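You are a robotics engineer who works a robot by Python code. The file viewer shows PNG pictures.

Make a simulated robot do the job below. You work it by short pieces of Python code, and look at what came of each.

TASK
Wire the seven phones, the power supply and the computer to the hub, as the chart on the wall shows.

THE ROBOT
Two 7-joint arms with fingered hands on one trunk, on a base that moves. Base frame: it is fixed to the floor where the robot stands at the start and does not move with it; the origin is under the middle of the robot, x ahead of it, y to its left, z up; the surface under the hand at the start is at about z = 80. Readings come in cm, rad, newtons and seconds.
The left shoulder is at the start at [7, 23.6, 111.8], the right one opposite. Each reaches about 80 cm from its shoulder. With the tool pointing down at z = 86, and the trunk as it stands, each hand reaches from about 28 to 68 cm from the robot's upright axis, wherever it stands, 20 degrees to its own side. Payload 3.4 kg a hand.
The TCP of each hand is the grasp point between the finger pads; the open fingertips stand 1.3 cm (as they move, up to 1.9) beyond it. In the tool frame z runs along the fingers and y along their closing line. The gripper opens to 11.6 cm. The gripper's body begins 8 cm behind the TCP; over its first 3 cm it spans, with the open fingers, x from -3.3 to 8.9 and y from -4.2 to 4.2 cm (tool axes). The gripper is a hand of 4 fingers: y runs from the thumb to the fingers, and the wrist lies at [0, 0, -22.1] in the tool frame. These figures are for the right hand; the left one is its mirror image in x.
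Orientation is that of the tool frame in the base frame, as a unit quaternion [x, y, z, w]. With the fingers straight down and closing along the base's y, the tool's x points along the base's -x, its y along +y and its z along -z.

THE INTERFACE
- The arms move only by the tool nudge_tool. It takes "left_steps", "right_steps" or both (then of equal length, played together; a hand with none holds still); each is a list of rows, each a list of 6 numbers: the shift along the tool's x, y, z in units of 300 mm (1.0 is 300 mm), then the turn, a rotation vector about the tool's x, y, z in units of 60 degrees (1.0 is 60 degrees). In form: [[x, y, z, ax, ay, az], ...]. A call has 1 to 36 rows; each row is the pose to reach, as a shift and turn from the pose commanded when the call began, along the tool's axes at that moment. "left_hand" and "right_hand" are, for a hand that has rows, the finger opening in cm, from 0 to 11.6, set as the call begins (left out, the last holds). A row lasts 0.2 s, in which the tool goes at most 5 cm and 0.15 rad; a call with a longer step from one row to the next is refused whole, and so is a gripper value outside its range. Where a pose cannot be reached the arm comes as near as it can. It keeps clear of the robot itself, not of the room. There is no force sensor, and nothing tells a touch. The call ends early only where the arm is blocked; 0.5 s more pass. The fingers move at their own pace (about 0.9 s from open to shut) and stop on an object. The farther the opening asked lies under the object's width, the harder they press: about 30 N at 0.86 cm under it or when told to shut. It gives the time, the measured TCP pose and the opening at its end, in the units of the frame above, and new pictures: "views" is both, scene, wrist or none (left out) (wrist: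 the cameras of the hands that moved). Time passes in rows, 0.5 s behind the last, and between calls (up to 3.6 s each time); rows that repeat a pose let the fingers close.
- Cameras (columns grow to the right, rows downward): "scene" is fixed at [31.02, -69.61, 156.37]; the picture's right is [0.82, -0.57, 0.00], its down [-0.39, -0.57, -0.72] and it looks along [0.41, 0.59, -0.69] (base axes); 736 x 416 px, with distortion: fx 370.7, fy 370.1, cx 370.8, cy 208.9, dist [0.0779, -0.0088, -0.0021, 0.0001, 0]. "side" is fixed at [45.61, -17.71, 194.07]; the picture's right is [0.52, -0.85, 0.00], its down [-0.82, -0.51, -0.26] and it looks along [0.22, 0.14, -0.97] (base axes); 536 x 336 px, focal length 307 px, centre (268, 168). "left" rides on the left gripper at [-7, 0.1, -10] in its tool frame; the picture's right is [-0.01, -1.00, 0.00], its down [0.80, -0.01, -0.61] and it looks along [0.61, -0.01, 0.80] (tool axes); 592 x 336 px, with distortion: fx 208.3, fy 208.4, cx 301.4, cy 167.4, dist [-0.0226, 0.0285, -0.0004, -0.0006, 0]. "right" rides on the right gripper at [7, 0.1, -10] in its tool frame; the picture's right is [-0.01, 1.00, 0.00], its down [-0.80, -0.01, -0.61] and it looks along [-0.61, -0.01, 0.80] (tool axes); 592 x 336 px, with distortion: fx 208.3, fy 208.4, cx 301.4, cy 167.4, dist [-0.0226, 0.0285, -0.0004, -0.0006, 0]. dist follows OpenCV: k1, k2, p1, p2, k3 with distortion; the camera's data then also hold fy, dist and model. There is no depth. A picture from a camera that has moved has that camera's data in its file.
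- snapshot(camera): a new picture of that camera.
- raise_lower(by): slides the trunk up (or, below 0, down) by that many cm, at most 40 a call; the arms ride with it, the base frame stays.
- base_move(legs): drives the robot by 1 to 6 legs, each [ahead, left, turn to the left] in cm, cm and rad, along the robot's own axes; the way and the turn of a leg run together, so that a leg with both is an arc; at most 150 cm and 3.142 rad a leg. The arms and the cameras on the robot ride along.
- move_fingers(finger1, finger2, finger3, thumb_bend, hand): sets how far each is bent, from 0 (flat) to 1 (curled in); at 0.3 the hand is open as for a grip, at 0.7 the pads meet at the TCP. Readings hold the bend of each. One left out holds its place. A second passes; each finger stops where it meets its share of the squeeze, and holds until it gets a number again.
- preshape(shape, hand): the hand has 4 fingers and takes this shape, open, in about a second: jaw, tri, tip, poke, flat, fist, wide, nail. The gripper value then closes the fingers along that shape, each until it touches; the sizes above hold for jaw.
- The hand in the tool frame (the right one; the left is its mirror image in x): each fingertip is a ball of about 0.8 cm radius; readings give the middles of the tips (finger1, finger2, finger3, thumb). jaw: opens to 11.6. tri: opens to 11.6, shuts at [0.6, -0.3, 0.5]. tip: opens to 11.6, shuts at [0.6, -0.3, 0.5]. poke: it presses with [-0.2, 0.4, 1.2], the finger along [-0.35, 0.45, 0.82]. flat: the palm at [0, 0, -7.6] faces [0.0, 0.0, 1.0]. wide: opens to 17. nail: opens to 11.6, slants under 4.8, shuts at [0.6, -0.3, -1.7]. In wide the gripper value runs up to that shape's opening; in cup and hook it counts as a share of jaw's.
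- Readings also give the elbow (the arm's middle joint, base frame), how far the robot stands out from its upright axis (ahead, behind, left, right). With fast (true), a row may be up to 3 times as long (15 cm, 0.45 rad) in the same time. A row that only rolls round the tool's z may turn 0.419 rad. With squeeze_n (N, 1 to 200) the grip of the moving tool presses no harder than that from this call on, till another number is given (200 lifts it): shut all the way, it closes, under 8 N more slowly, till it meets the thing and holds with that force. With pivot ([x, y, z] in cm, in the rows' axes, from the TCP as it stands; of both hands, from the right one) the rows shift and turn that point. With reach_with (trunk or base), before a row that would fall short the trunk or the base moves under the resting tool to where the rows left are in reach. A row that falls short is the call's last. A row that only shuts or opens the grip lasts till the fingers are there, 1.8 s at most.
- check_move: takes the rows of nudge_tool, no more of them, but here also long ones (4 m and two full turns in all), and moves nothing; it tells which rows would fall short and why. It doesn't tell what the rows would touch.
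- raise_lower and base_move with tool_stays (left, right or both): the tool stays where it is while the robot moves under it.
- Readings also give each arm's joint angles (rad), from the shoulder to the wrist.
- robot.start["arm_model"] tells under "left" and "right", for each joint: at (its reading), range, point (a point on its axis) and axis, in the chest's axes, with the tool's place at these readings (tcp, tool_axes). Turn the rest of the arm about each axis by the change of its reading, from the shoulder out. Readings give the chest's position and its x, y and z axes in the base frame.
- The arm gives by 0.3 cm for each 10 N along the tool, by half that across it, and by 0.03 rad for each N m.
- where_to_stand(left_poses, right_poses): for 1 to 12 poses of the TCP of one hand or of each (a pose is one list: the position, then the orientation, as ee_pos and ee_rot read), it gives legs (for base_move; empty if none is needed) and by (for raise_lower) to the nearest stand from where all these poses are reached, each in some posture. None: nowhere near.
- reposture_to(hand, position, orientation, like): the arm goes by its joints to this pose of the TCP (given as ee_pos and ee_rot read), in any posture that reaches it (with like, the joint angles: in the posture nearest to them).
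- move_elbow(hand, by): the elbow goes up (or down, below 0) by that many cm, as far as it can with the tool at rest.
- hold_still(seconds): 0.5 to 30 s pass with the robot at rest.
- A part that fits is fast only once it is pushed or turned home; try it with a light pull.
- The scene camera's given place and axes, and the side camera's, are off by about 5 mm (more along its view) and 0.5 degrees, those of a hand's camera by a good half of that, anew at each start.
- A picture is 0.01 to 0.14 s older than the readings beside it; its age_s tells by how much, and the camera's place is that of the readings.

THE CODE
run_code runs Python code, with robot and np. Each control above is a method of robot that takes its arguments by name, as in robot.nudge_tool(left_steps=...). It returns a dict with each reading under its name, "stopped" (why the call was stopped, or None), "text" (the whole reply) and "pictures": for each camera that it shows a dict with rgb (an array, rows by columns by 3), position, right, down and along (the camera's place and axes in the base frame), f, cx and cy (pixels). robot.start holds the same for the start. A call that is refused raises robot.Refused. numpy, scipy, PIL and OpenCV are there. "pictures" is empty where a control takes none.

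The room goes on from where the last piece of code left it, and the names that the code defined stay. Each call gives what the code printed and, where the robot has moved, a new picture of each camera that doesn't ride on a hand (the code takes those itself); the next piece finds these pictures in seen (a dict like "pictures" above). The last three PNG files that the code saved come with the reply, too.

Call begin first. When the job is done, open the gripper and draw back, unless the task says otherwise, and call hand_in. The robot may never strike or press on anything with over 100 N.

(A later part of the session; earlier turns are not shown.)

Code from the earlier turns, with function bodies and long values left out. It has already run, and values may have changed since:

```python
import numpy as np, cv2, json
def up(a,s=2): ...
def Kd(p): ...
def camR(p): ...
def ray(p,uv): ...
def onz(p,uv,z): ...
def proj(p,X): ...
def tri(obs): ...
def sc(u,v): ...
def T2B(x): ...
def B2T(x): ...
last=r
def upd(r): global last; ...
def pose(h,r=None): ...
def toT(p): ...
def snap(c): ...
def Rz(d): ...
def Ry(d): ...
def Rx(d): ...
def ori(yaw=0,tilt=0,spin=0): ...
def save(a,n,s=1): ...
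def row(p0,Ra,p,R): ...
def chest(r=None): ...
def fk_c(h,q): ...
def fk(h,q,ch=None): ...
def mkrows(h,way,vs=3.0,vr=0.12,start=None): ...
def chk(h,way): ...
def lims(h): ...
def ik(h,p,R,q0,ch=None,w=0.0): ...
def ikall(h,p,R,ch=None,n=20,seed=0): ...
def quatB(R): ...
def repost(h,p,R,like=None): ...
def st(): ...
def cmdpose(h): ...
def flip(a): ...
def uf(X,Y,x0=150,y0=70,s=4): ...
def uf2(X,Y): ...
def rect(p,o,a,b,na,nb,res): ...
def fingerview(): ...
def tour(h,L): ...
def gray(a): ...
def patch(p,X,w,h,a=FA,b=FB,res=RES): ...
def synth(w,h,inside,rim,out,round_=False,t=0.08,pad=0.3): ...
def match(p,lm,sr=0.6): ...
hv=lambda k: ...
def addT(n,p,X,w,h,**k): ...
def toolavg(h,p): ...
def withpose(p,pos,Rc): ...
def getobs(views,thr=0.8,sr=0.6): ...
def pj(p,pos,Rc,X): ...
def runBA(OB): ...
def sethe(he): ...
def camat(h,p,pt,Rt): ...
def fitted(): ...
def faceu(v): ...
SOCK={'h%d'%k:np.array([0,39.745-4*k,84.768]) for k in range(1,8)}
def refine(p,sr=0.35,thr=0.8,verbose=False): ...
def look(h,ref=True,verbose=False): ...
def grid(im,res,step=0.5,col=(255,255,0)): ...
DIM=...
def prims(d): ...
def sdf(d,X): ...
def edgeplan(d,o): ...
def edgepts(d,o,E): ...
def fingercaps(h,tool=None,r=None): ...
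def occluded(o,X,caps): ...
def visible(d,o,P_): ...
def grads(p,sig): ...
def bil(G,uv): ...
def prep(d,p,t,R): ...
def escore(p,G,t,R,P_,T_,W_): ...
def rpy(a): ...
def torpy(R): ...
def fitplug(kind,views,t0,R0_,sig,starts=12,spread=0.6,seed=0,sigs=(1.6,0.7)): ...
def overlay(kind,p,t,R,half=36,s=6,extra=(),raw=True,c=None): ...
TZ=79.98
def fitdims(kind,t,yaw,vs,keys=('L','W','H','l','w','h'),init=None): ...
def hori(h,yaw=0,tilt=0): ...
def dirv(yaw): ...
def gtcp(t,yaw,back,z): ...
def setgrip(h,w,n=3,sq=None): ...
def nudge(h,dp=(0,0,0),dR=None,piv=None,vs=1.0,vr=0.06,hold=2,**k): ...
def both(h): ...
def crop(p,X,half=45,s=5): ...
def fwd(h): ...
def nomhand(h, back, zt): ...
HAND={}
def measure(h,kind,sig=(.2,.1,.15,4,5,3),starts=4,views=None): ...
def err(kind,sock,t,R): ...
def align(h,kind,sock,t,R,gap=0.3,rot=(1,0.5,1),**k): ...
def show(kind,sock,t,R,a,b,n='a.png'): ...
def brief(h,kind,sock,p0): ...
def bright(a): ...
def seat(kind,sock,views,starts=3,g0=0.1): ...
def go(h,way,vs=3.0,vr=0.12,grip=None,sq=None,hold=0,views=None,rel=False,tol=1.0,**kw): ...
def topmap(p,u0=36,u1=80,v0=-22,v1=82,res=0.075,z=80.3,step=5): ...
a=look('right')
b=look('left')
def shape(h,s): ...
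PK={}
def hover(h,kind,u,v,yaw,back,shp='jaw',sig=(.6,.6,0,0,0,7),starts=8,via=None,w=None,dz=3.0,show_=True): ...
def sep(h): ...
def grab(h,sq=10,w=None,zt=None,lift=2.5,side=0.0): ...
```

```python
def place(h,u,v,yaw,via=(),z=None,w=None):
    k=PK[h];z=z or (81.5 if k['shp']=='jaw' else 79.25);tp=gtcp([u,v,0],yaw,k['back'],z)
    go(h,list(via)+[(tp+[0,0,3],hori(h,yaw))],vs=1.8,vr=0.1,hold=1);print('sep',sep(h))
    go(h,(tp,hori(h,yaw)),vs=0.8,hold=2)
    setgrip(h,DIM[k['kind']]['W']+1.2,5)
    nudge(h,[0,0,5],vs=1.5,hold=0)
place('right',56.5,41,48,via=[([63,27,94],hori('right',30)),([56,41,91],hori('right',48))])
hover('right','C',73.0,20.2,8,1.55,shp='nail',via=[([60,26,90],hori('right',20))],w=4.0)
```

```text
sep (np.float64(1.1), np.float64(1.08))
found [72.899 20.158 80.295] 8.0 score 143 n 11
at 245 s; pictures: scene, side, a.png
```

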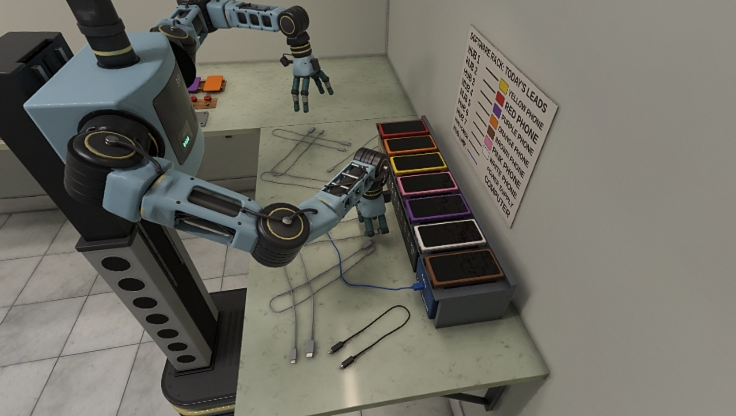

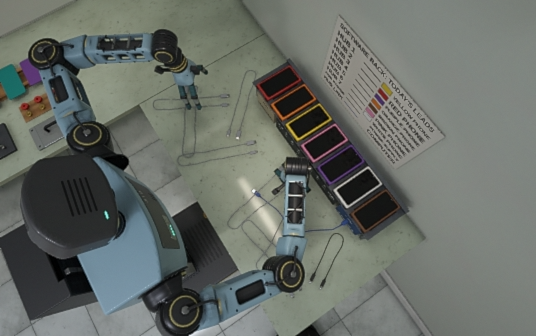

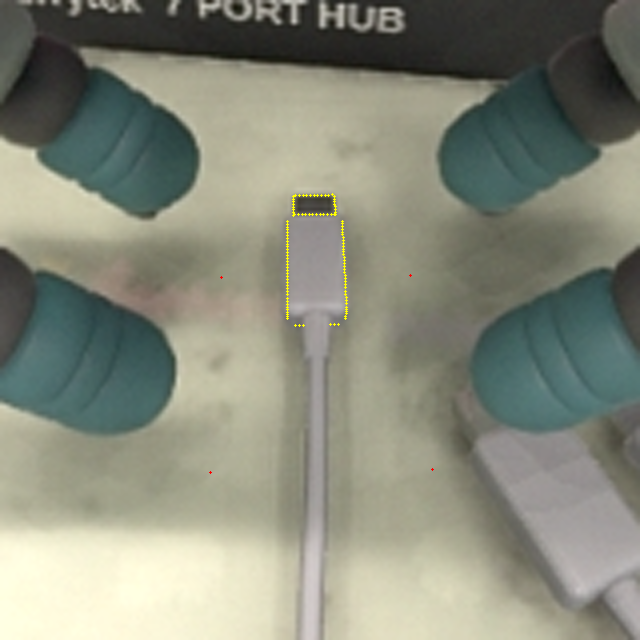

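```python
h='right';k=PK[h];a=k['a']
tp=gtcp(k['t'],k['yaw'],k['back'],79.55)
nudge(h,tp-a['tool'][0]+[0,0,1],hori(h,k['yaw'])@a['tool'][1].T,grip=1.9)
nudge(h,[0,0,-1])
for i in range(6):
    a=look(h);print(round(cmdpose(h)[0][2],2),a['tool'][0]-tp*[1,1,0],a['n'],torpy(a['tool'][1]@hori(h,k['yaw']).T),np.array(last['right_fingertips'])[:,2])
    if i<5: nudge(h,[0,0,-0.15])
save(bright(crop(a,k['t']-dirv(k['yaw'])*2,80,4)),'a.png')
```

```text
79.47 [ 0.101 -0.041 79.596] 3 [-0.143  0.372  0.214] [-1.71 -1.73 -1.67 -1.65]
79.32 [ 0.065 -0.03  79.399] 3 [-0.138  0.262  0.206] [-1.71 -1.73 -1.67 -1.73]
79.17 [ 0.093 -0.012 79.314] 4 [-0.122  0.302  0.17 ] [-1.71 -1.73 -1.67 -1.76]
79.02 [ 0.051  0.012 79.19 ] 3 [-0.158  0.337  0.131] [-1.71 -1.73 -1.67 -1.71]
78.87 [ 0.062 -0.021 79.171] 3 [-0.072  0.266  0.218] [-1.79 -1.73 -1.73 -1.71]
78.72 [ 0.065 -0.032 79.166] 3 [-0.042  0.171  0.238] [-1.79 -1.73 -1.87 -1.8 ]
at 251 s; pictures: scene, side, a.png
```

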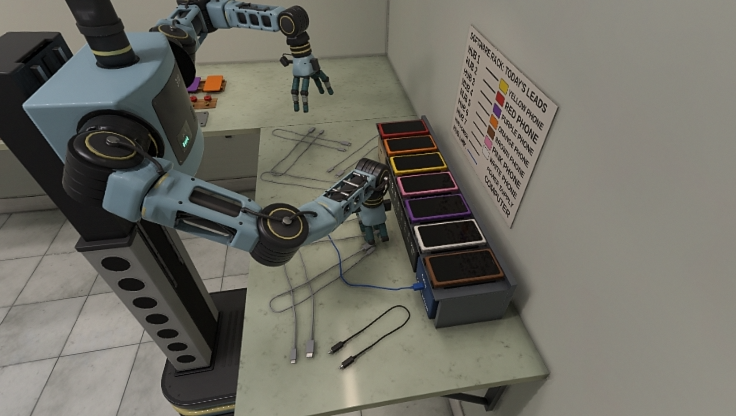

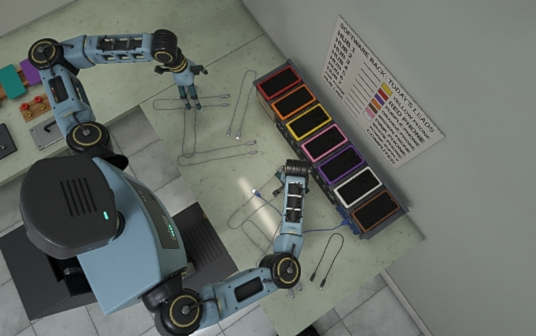

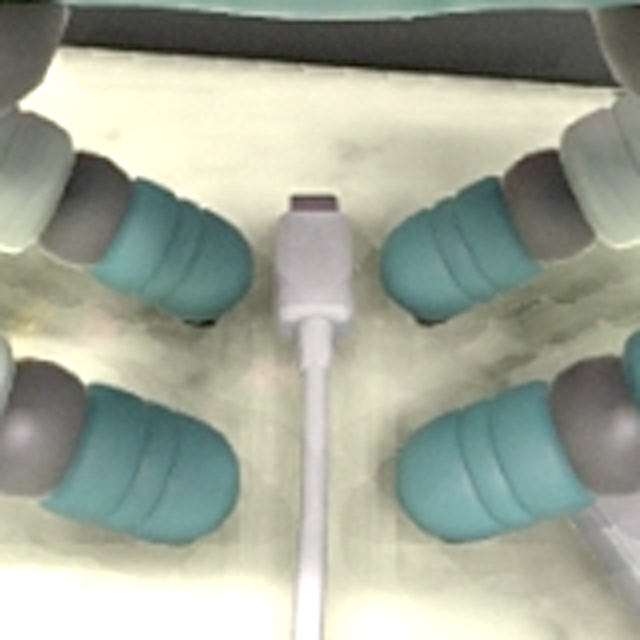

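```python
nudge(h,[0,0,0.25])
F=fwd(h)
def own(h,half=45,s=4,zt=None):
    q=look(h,ref=False);F=fwd(h);zt=zt if zt is not None else (-0.5 if last[h+'_shape']!='nail' else 1.6)
    return bright(crop(q,q['tool'][0]+q['tool'][1]@F@[1.6,0,zt],half,s))
setgrip(h,0.0,9,sq=5);print(sep(h),last['right_fingertips']);ims=[own(h)]
nudge(h,[0,0,1.6],vs=0.8);print(sep(h));ims.append(own(h))
for i in range(2):
    upd(robot.hold_still(seconds=5));print(sep(h),last['right_fingertips']);ims.append(own(h))
save(np.hstack(ims),'a.png')
```

```text
(np.float64(2.33), np.float64(1.34)) [[1.89, 0.76, -1.74], [-1.88, 1.24, -1.8], [-2.0, -1.09, -1.81], [1.88, -0.58, -1.88]]
(np.float64(2.33), np.float64(1.34))
(np.float64(2.33), np.float64(1.34)) [[1.89, 0.76, -1.74], [-1.88, 1.24, -1.8], [-2.0, -1.09, -1.81], [1.88, -0.58, -1.88]]
(np.float64(2.33), np.float64(1.34)) [[1.89, 0.76, -1.74], [-1.88, 1.24, -1.8], [-2.0, -1.09, -1.81], [1.88, -0.58, -1.88]]
at 265 s; pictures: scene, side, a.png
```

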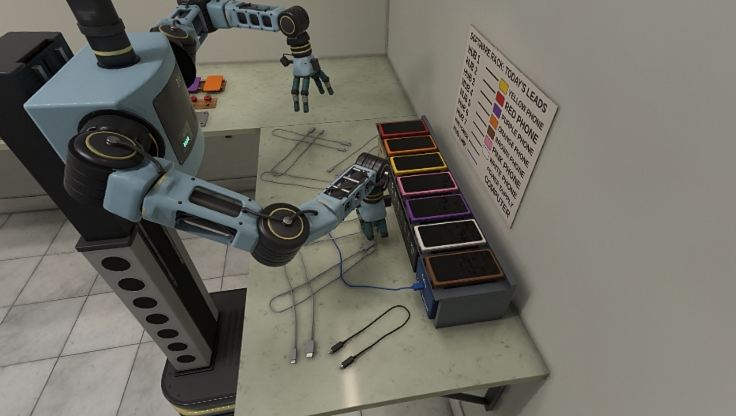

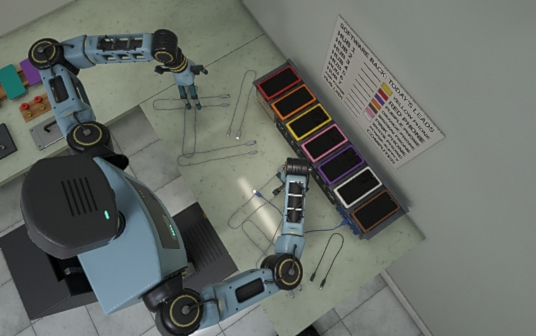

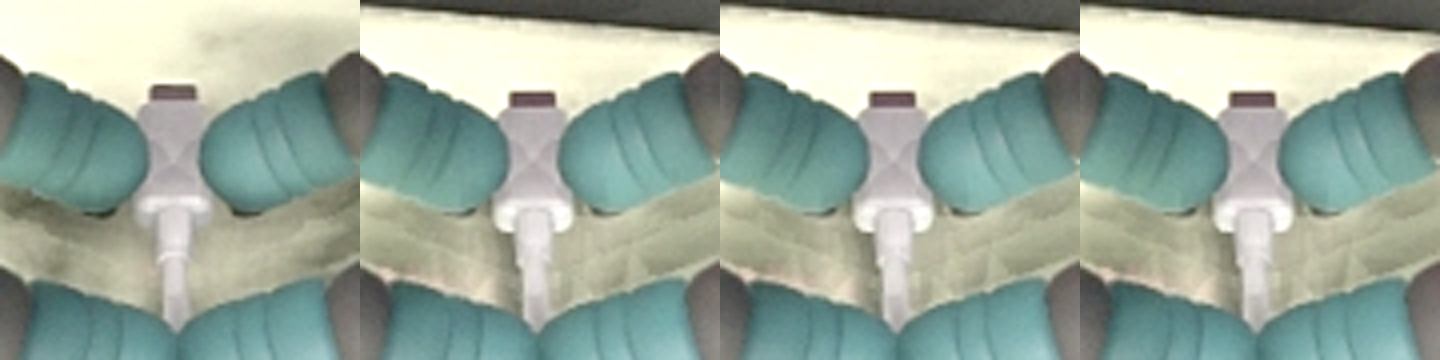

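```python
go('right',[([66,21,88],hori('right',10)),([60,28,92],hori('right',30))],vs=1.5,vr=0.08,hold=1);print(sep(h))
go('right',[([53,39,88],hori('right',55)),([52,38,83],hori('right',60))],vs=1.5,vr=0.08,hold=1);print(sep(h))
p,R=pose('right');c=p+dirv(60)*3.4+[0,0,1.3]
go('left',[(c+dirv(60)*8+[0,0,6],hori('left',-120,30)),(c+dirv(60)*4.5+[0,0,0.5],hori('left',-120,45))],hold=2)
a,b=both('right')
save(np.hstack([bright(crop(b,c,40,8)),cv2.resize(own('right'),(640,640))]),'a.png')
```

```text
(np.float64(1.29), np.float64(1.19))
(np.float64(1.29), np.float64(1.19))
Traceback (most recent call last):
  File "code40", line 5, in <module>
    go('left',[(c+dirv(60)*8+[0,0,6],hori('left',-120,30)),(c+dirv(60)*4.5+[0,0,0.5],hori('left',-120,45))],hold=2)
    ~~^^^^^^^^^^^^^^^^^^^^^^^^^^^^^^^^^^^^^^^^^^^^^^^^^^^^^^^^^^^^^^^^^^^^^^^^^^^^^^^^^^^^^^^^^^^^^^^^^^^^^^^^^^^^^
  File "code33", line 15, in go
    raise RuntimeError('%s off by %.2f cm %.3f rad; %s'%(h,e,er,[l for l in r['text'].split('\n') if 'short' in l or 'block' in l or h+'_joint' in l]))
RuntimeError: left off by 6.70 cm 0.265 rad; ['left_joint angles: [0.833, 1.11, -1.0, 1.85, 1.763, -1.48, -3.004]', 'left hand out of reach, approached as far as the arm can: row 12 (row 12: joint 7 at its end (1 is at the shoulder); short by 0.4 cm and 0.035 rad)']
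at 276 s; pictures: scene, side
```

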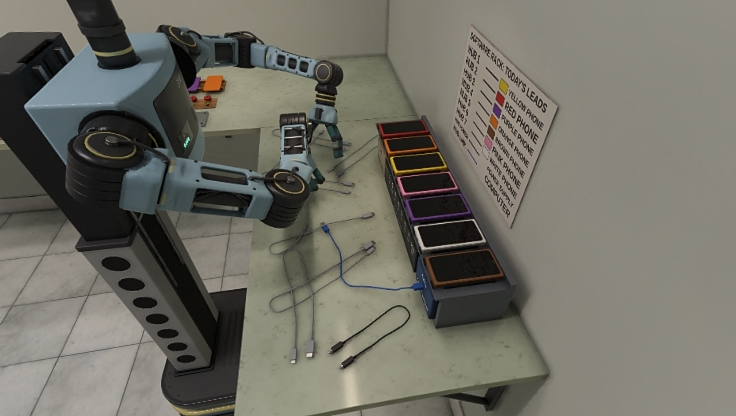

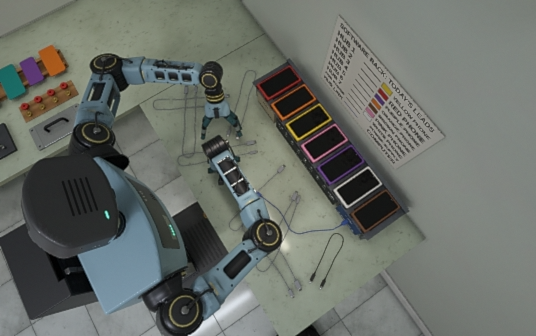

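```python
go('left',([60,58,98],hori('left',-70,15)))
shape('right','jaw')
go('right',[([52,34,90],hori('right',40)),([60,19,88],hori('right',5,-8))],grip=11.6,hold=2)
a=look('right')
save(topmap(a,46,78,2,42,0.04),'a.png')
```

```text
at 281 s; pictures: scene, side, a.png
```

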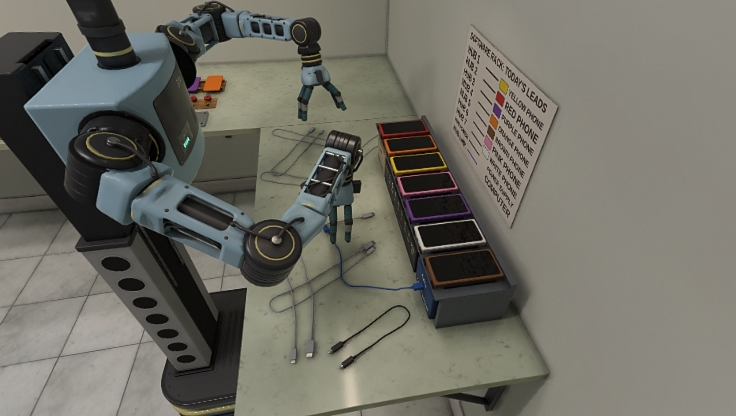

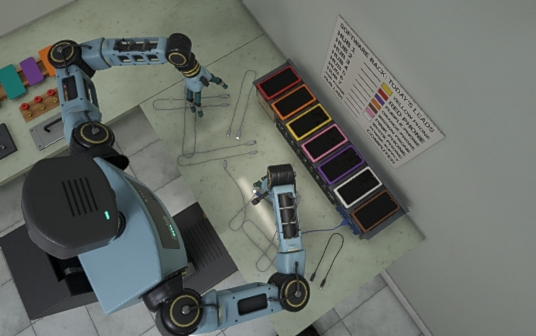

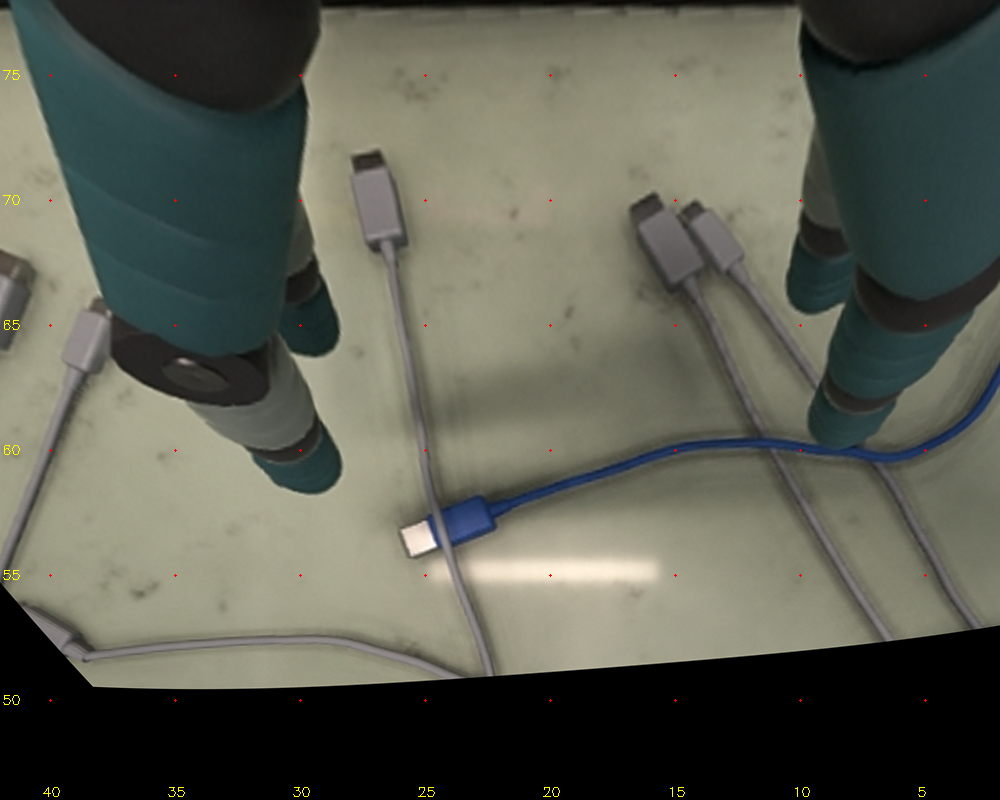

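```python
def grab(h,sq=10,w=None,zt=None,lift=2.5,side=0.0,press=0.15):
    k=PK[h];a=k['a'];kind=k['kind'];zt=zt or (81.42 if k['shp']=='jaw' else 79.19)
    tp=gtcp(k['t'],k['yaw'],k['back'],zt+0.8)+dirv(k['yaw']+90)*side
    nudge(h,tp-a['tool'][0],hori(h,k['yaw'])@a['tool'][1].T,grip=w or DIM[kind]['W']+0.9)
    a=look(h);a['caps']=fingercaps(h,a['tool'])
    t,R,s=fitplug(kind,[a],k['t'],Rz(k['yaw']),(.1,.1,0,0,0,2),starts=1);yaw=torpy(R)[2]
    tp=gtcp(t,yaw,k['back'],zt-press)+dirv(yaw+90)*side
    nudge(h,tp-a['tool'][0],hori(h,yaw)@a['tool'][1].T,vs=0.4)
    a0=look(h);print('down',a0['tool'][0]-tp-[0,0,press])
    setgrip(h,0.0,8,sq=sq);s0=sep(h)
    i1=own(h)
    nudge(h,[0,0,lift],vs=0.6)
    print('sep',s0,sep(h))
    pt,Rt=a0['tool'];HAND[h]=(Rt.T@(t-pt),Rt.T@R);F=fwd(h);HAND[h]=(F@((F.T@HAND[h][0])*[1,0,1]),HAND[h][1])
    save(np.hstack([i1,own(h)]),'a.png')
def sep(h):
    f=np.array(last[h+'_fingertips']);return float(round(f[1,1]-f[2,1],2)),float(round(f[0,1]-f[3,1],2))
hover('right','A',71.1,27.2,10,1.9,shp='nail',w=4.0,show_=False,starts=4)
grab('right',sq=10,lift=1.5)
go('left',[([66,48,92],hori('left',-85,30)),([67,37.5,85],hori('left',-82,40))],hold=2)
def sidev(h,half=40,s=4):
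    o='left' if h=='right' else 'right';b=look(o,ref=False);p,R=pose(h);return bright(crop(b,p+R@fwd(h)@[0.8,0,1.0],half,s))
ims=[np.vstack([own(h,40),sidev(h)])]
for dz in [2.9,3,3]:
    nudge('right',[0,0,dz],vs=0.8);nudge('left',[0,0,dz],vs=1.5);print(sep(h));ims.append(np.vstack([own(h,40),sidev(h)]))
    if sep(h)[0]<2: break
save(np.hstack(ims),'b.png')
```

```text
found [70.807 27.047 80.38 ] 12.9 score 247 n 8
down [ 0.02  -0.033  0.006]
sep (2.71, 1.11) (2.71, 1.11)
(2.71, 1.11)
(2.71, 1.11)
(2.71, 1.11)
at 299 s; pictures: scene, side, a.png, b.png
```

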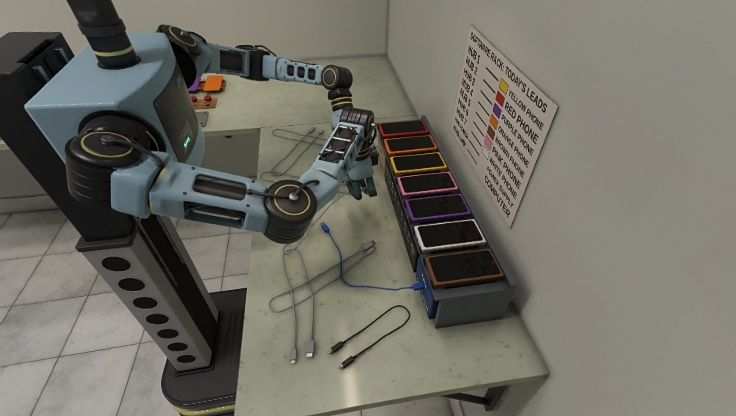

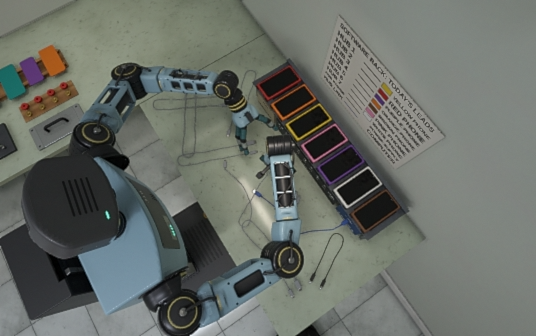

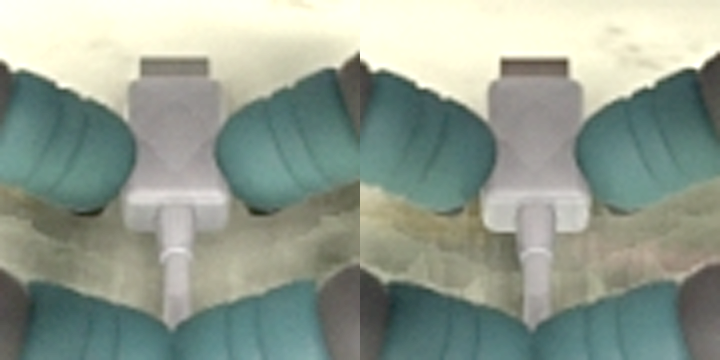

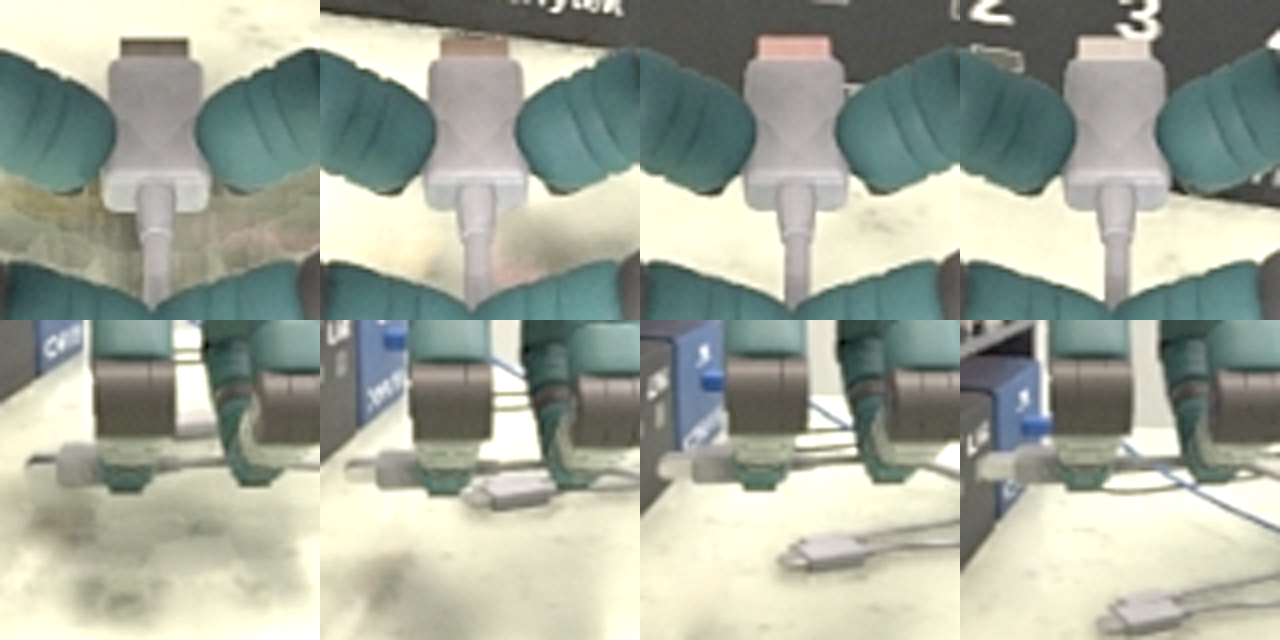

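```python
go('left',[([64,52,98],hori('left',-70,25)),([60,62,100],hori('left',-50,10))])
ims=[own(h,40)]
for p,y in [([64,30,89],20),([60,35,87],35),([59,33,82],40)]:
    go('right',(p,hori('right',y)),vs=1.2,vr=0.07,hold=1);print(sep(h));ims.append(own(h,40))
save(np.hstack(ims),'b.png')
```

```text
(2.71, 1.11)
(2.71, 1.11)
(2.71, 1.11)
at 307 s; pictures: scene, side, b.png
```

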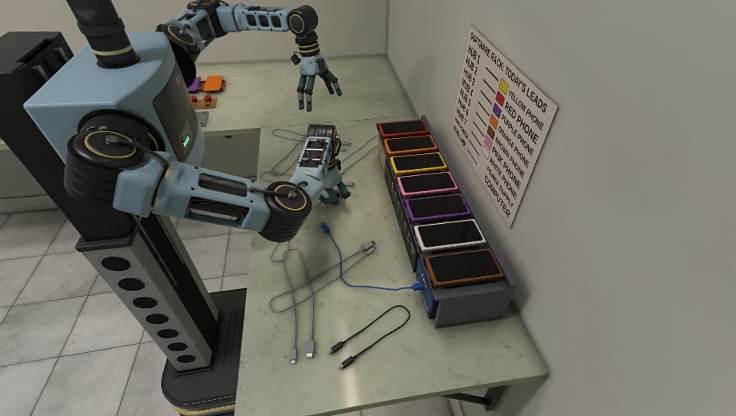

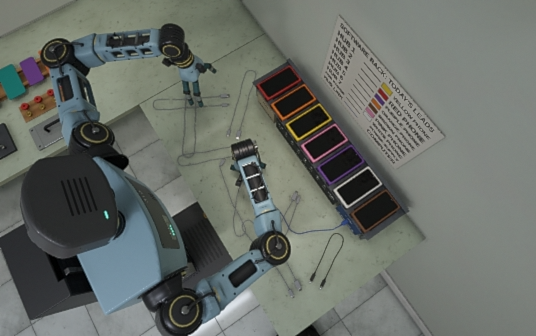

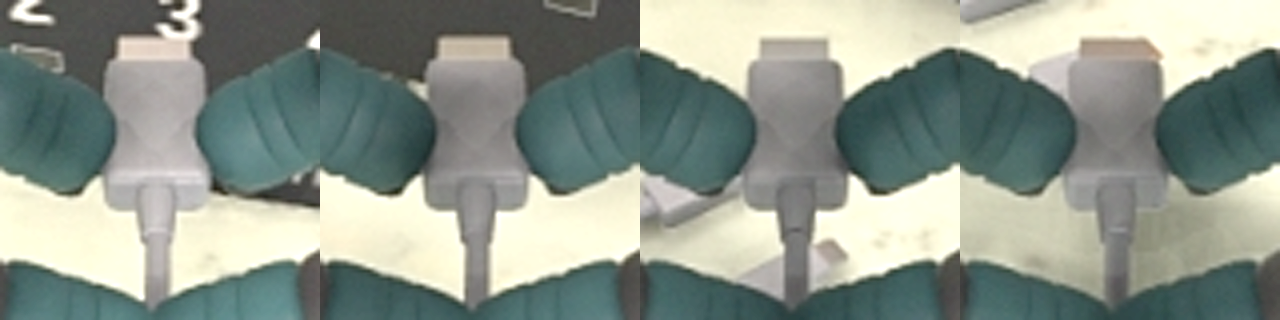

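```python
place('right',60.3,33.6,38)
go('right',([58,18,92],hori('right',0)),grip=1.5,hold=2)
go('left',[([58,45,103],hori('left',-80,35)),([61,31,102],hori('left',-90,50))],hold=2)
b=look('left',ref=False);p,R=pose('right')
ims=[grid(rect(b,p+R@np.array([-8,y,-20]),R[:,0],R[:,2],450,540,0.04),0.04,1) for y in(0,3.5)]
save(np.hstack(ims),'a.png',1.3);save(flip(b['rgb']),'b.png',1.5)
```

```text
sep (2.71, 1.11)
at 317 s; pictures: scene, side, a.png, b.png
```

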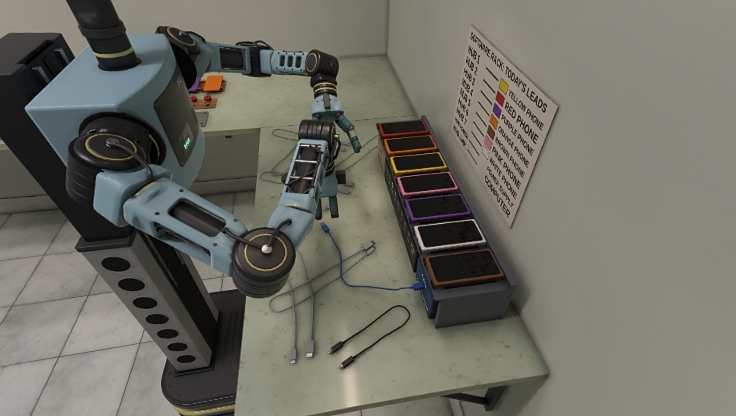

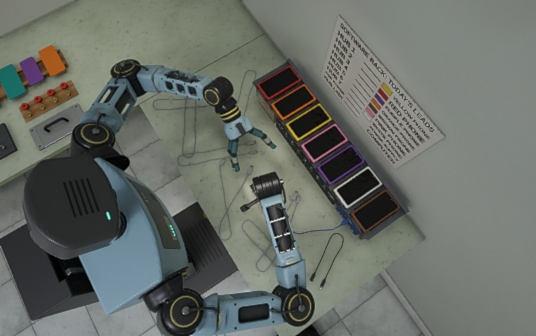

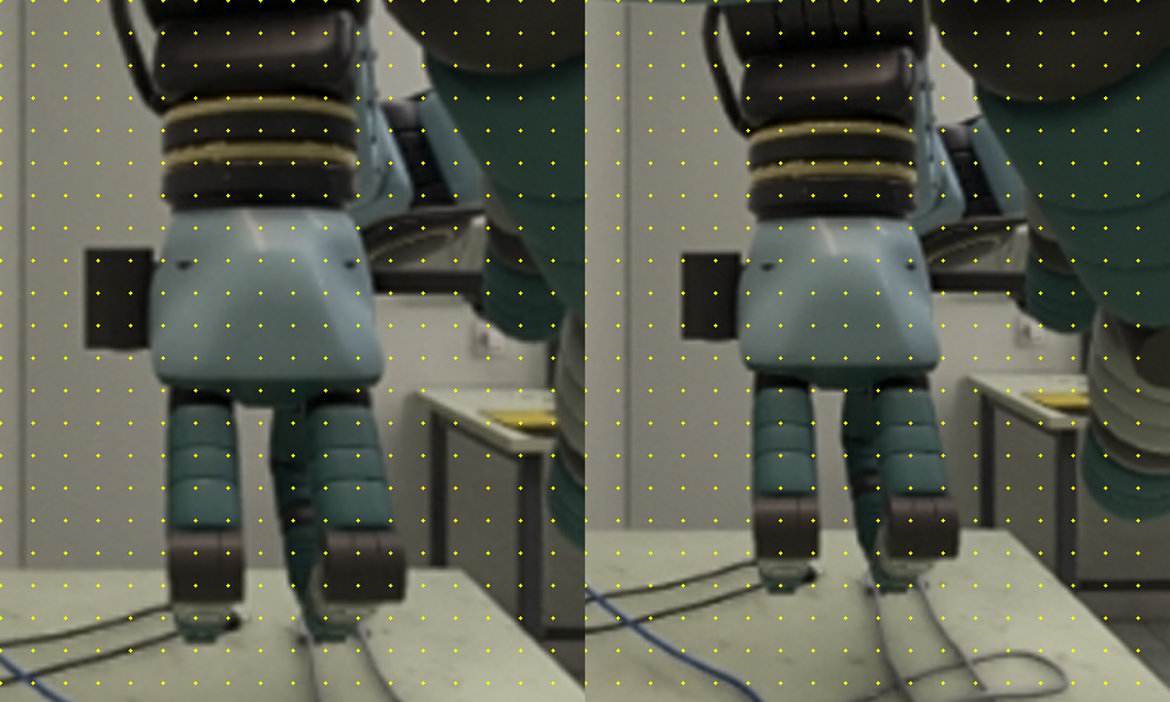

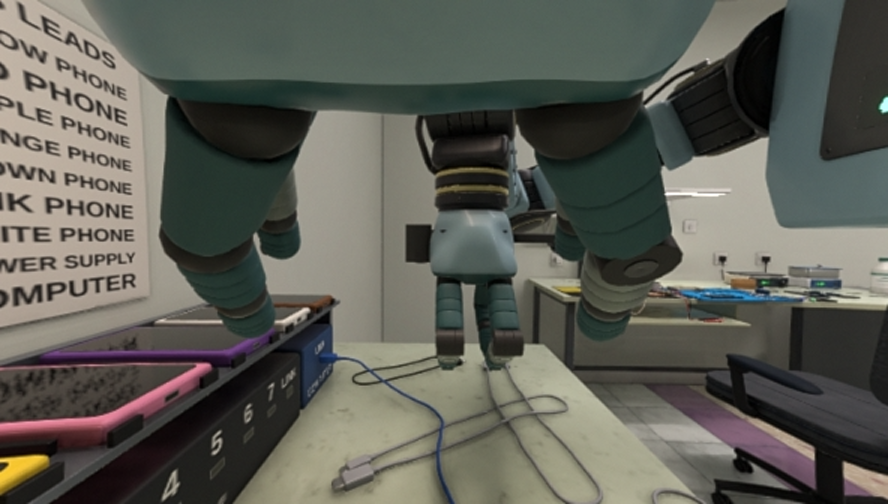

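```python
b1=b;T1=(p,R)
go('right',([60,17,92],hori('right',75)),hold=2)
b2=look('left',ref=False);p,R=pose('right');T2=(p,R)
ims=[grid(rect(b2,p+R@np.array([x,7,-16]),-R[:,1],R[:,2],470,500,0.03),0.03,1) for x in(-5.1,-3.3)]
save(np.hstack(ims),'a.png',1.3)
```

```text
at 320 s; pictures: scene, side, a.png
```

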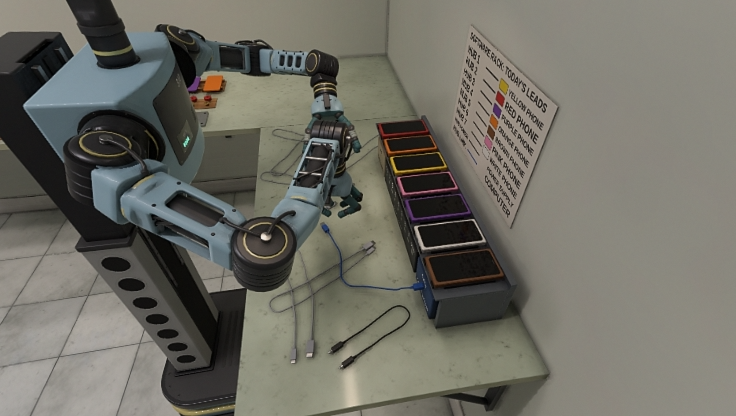

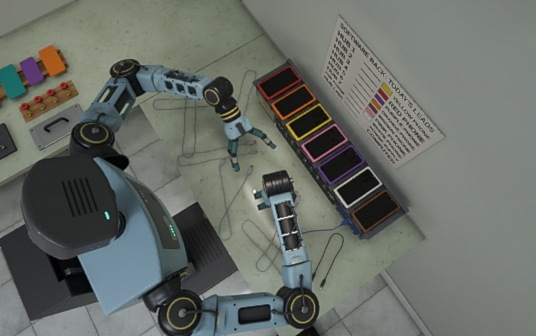

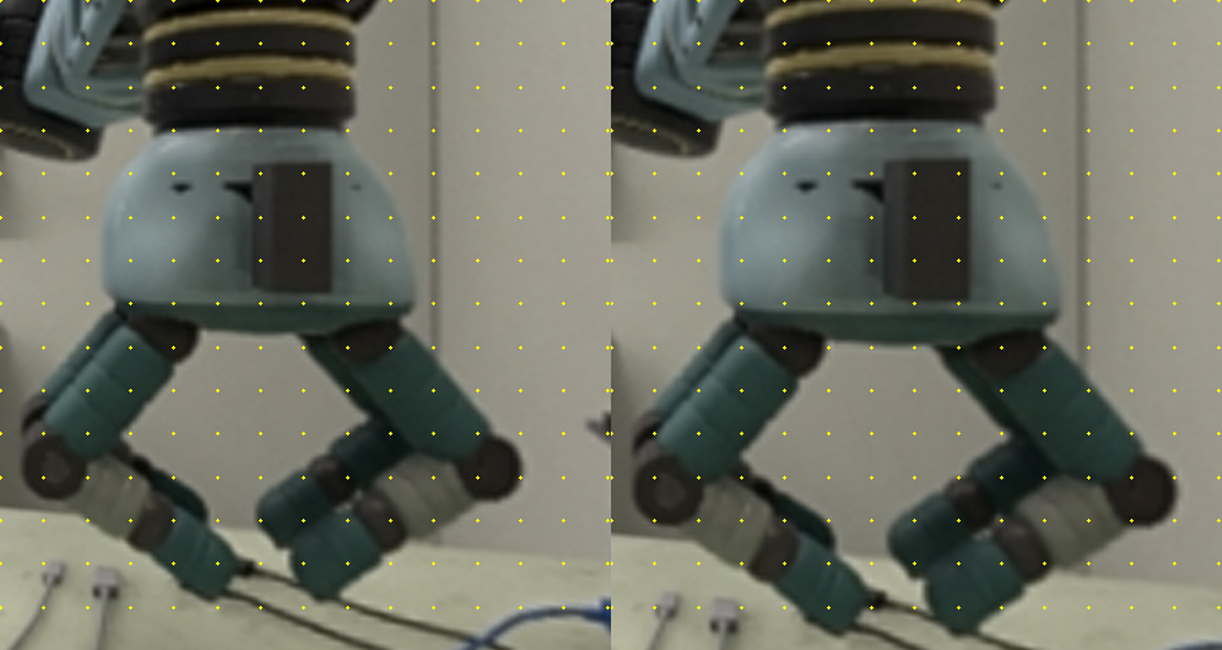

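```python
setgrip('right',2.6,4)
def mf(h,**k):
    upd(robot.move_fingers(hand=h,**k));print(k,last[h+'_fingertips'],last[h+'_bend'])
mf('right',finger1=1.0);mf('right',finger1=1.0);mf('right',thumb_bend=1.0);mf('right',thumb_bend=1.0)
upd(robot.hold_still(seconds=1));print(last['right_fingertips'])
b2=look('left',ref=False);p,R=pose('right')
i1=grid(rect(b2,p+R@np.array([1.9,8,-10]),-R[:,1],R[:,2],530,360,0.03),0.03,1)
save(np.hstack([i1,own('right',60,3)]),'a.png',1.3)
```

```text
{'finger1': 1.0} [[1.89, 1.13, -2.11], [-1.97, 2.11, -1.8], [-1.88, -2.06, -1.69], [1.89, -2.14, -1.73]] [0.74, 0.65, 0.65, 0.48]
{'finger1': 1.0} [[1.86, -0.04, -2.45], [-1.97, 2.11, -1.8], [-1.88, -2.06, -1.69], [1.89, -2.14, -1.73]] [0.82, 0.65, 0.65, 0.48]
{'thumb_bend': 1.0} [[1.82, -1.22, -3.32], [-1.97, 2.11, -1.8], [-1.88, -2.06, -1.69], [1.91, -1.02, -0.75]] [0.91, 0.65, 0.65, 0.57]
{'thumb_bend': 1.0} [[1.89, -1.53, -3.82], [-1.97, 2.11, -1.8], [-1.88, -2.06, -1.69], [1.87, 0.0, -0.83]] [0.95, 0.65, 0.65, 0.67]
[[1.89, -1.53, -3.82], [-1.97, 2.11, -1.8], [-1.88, -2.06, -1.69], [1.92, 0.25, -0.83]]
at 328 s; pictures: scene, side, a.png
```

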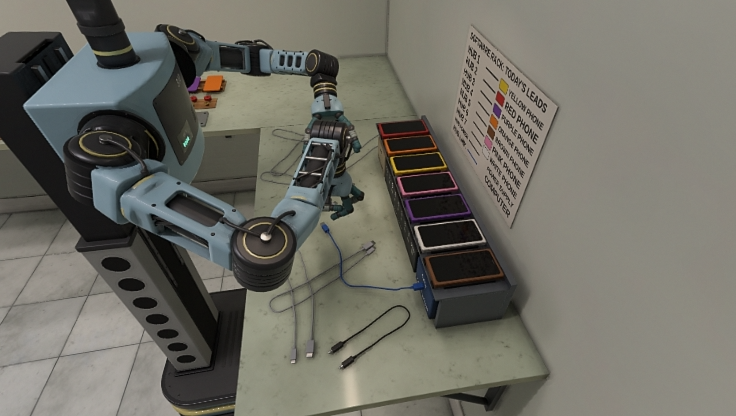

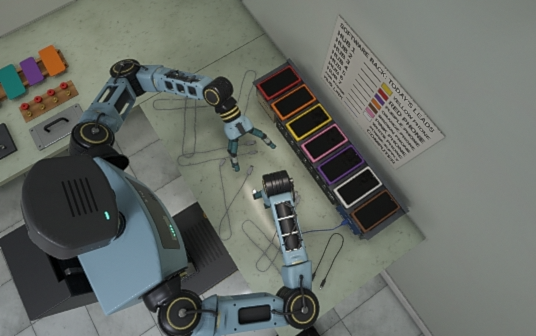

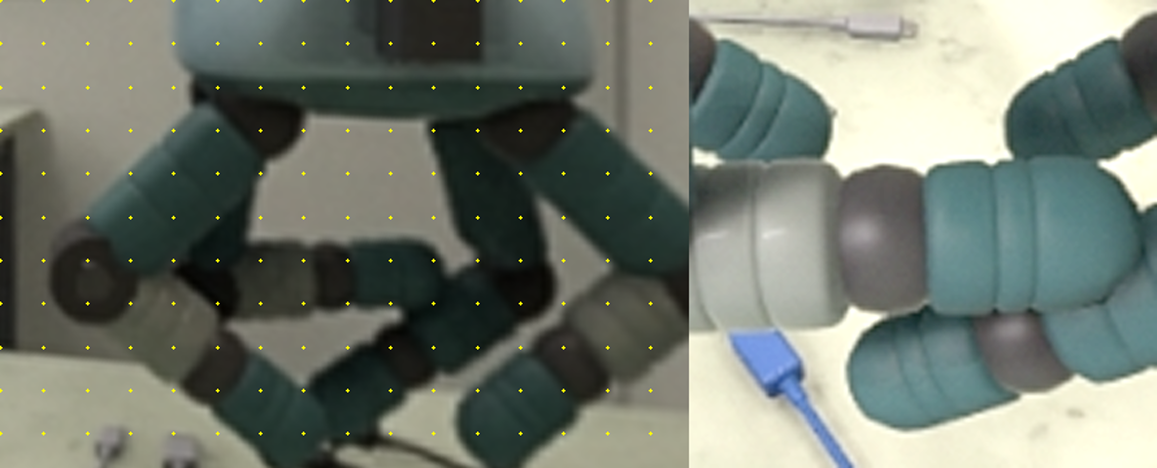

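```python
mf('right',thumb_bend=0.4);mf('right',finger1=0.5)
upd(robot.preshape(shape='jaw',hand='right'));print(last['right_fingertips'])
go('left',([60,55,100],hori('left',-70,20)))
hover('right','B',56.7,24.6,106,1.6,via=[([58,20,88],hori('right',90))],starts=5)
```

```text
{'thumb_bend': 0.4} [[1.87, -2.1, -4.17], [-1.97, 2.11, -1.8], [-1.88, -2.06, -1.69], [1.89, -3.28, 0.69]] [1.0, 0.65, 0.65, 0.56]
{'finger1': 0.5} [[1.9, -1.22, -2.59], [-1.97, 2.11, -1.8], [-1.88, -2.06, -1.69], [1.87, -5.17, 0.58]] [0.89, 0.65, 0.65, 0.39]
[[2.01, 6.24, 0.63], [-1.91, 6.51, 0.53], [-1.88, -6.54, 0.51], [1.93, -6.56, 0.51]]
found [56.652 24.506 80.545] 111.7 score 226 n 5
at 337 s; pictures: scene, side, a.png
```

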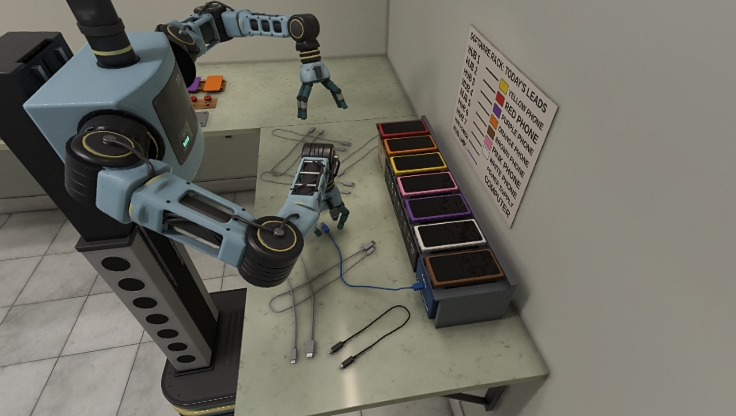

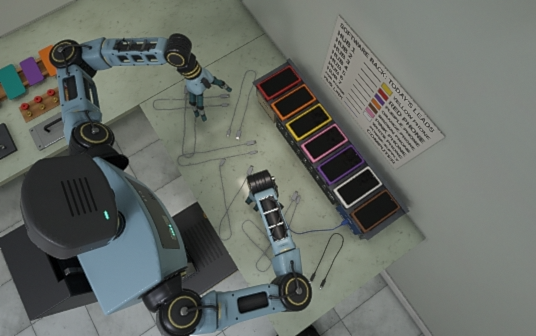

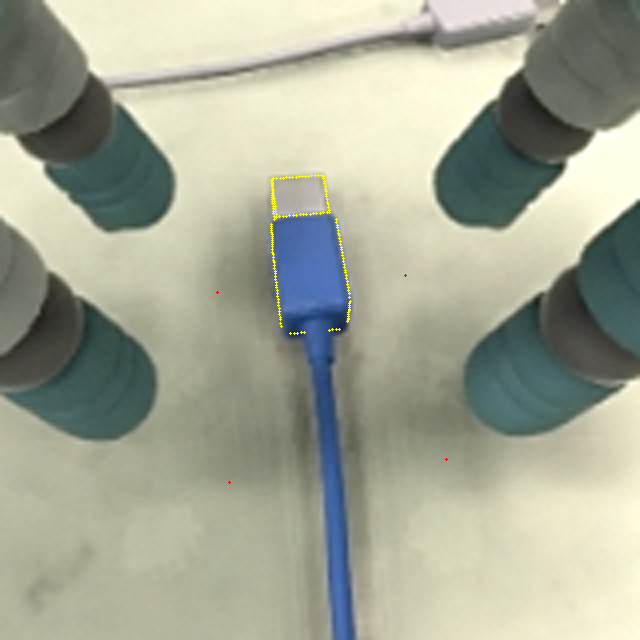

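```python
grab('right',sq=10,lift=3.5,press=0.08)
go('right',[([62,18,86],hori('right',75)),([67,12,86],hori('right',30)),([69,7.74,85.6],hori('right',0))],vs=1.2,vr=0.08,hold=2);print(sep('right'))
def observer(h,v,z=88.5,u=68.5,tilt=38,d=11.5,via=True):
    o='left' if h=='right' else 'right';s=1 if o=='left' else -1
    way=([([u-2,v+s*(d+12),z+5],hori(o,-s*85,30))] if via else [])+[([u,v+s*d,z],hori(o,-s*88,tilt))]
    go(o,way,hold=2)
observer('right',7.74)
t,R,a,b=measure('right','B',sig=(.15,.1,.1,3,3,3),starts=3)
align('right','B','hL',t,R,gap=1.0,rot=(0.7,0.3,1))
t,R,a,b=measure('right','B',sig=(.1,.08,.08,3,3,2),starts=2);print(err('B','hL',t,R))
align('right','B','hL',t,R,gap=0.3,rot=(0.5,0.3,0.7))
t,R,a,b=measure('right','B',sig=(.1,.08,.08,3,3,2),starts=2);print(err('B','hL',t,R))
show('B','hL',t,R,a,b,'b.png')
```

```text
down [-0.007  0.001  0.019]
sep (2.43, 1.38) (2.43, 1.38)
(2.43, 1.36)
plug [72.598  7.682 84.782] rpy [-0.124 -4.254 -1.831] inhand [ 3.415 -0.035 -0.781] [-0.275 -4.398 -1.929] score 329 n 6 9
plug [75.496  7.772 84.775] rpy [ 0.309 -2.62   0.138] inhand [ 3.395 -0.033 -0.762] [-0.091 -3.702 -1.958] score 294 n 4 7
[-1.048  0.032  0.056]
plug [76.221  7.856 84.782] rpy [-0.828 -1.67   0.167] inhand [ 3.391 -0.037 -0.763] [-0.733 -3.367 -1.943] score 257 n 5 6
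[-0.323  0.116  0.046]
at 370 s; pictures: scene, side, a.png, b.png
```

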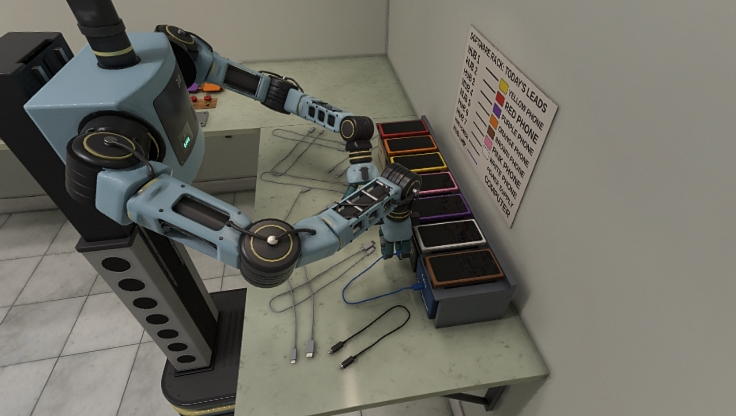

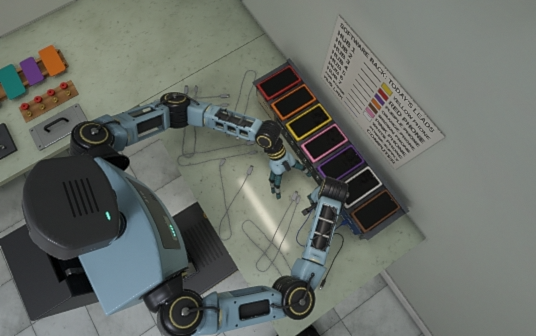

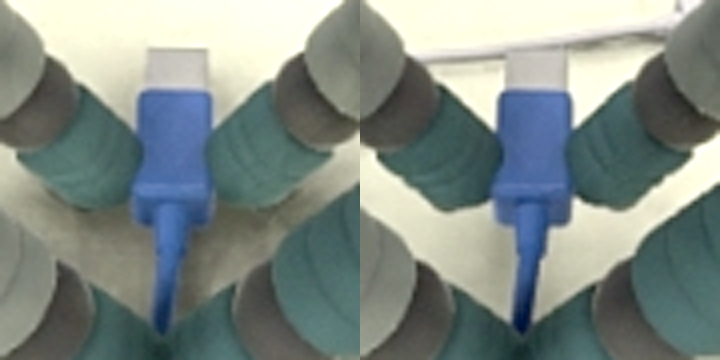

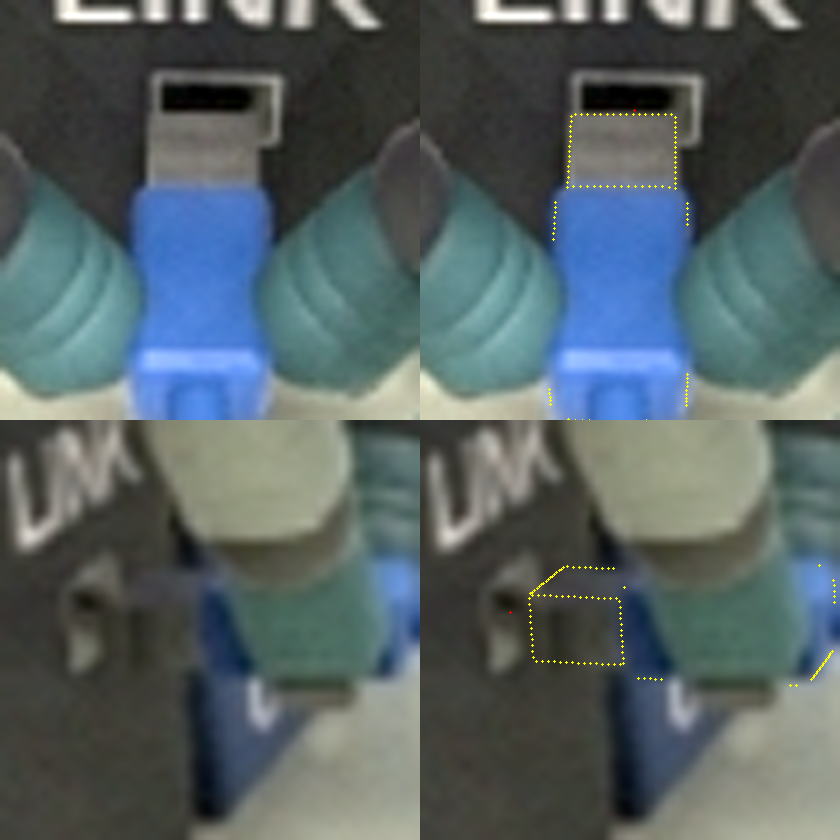

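```python
def cur(h):
    a=look(h);pt,Rt=a['tool'];return pt+Rt@HAND[h][0],Rt@HAND[h][1],a
def fine(h,kind,sock,gap=0.15,tol=0.035,n=6,dz=0.0):
    for i in range(n):
        t,R,a=cur(h);e=err(kind,sock,t,R)-[0,0,dz];print('fine',e,a['n'])
        if max(abs(e[1]),abs(e[2]))<tol and abs(e[0]+gap)<0.1: break
        nudge(h,[-gap-e[0],-e[1]*0.9,-e[2]*0.9],hold=2)
    return t,R,a
def push(h,kind,sock,steps,obs=True,name='b.png'):
    o='left' if h=='right' else 'right';ims=[]
    t0,R,a=cur(h);c0=cmdpose(h)[0][0];S_=SOCK[sock]
    for d in steps:
        nudge(h,[d,0,0],vs=0.15,tol=2.0)
        t,R,a=cur(h);lag=(cmdpose(h)[0][0]-c0)-(t[0]-t0[0])
        print('gap(no slip) %.2f lag %.2f'%(S_[0]-t[0],lag),(t-S_)[1:],sep(h),a['n'])
        c=[bright(crop(a,S_+[-1.2,0,0],32,5))]
        if obs: c.append(bright(crop(look(o,ref=False),S_+[-1.2,0,0],20,8)))
        ims.append(np.vstack(c))
    save(np.hstack(ims),name);return lag
fine('right','B','hL')
lag=push('right','B','hL',[0.6,0.6,0.6,0.55])
```

```text
fine [-0.333  0.108  0.046] 5
fine [-0.151  0.005 -0.032] 5
gap(no slip) 0.98 lag 0.15 [-0.041 -0.092] (2.43, 1.36) 5
gap(no slip) 0.53 lag 0.29 [-0.024 -0.028] (2.43, 1.36) 4
gap(no slip) -0.03 lag 0.33 [ 0.002 -0.009] (2.43, 1.32) 4
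gap(no slip) -0.12 lag 0.80 [-0.006  0.009] (2.43, 1.32) 6
at 383 s; pictures: scene, side, b.png
```

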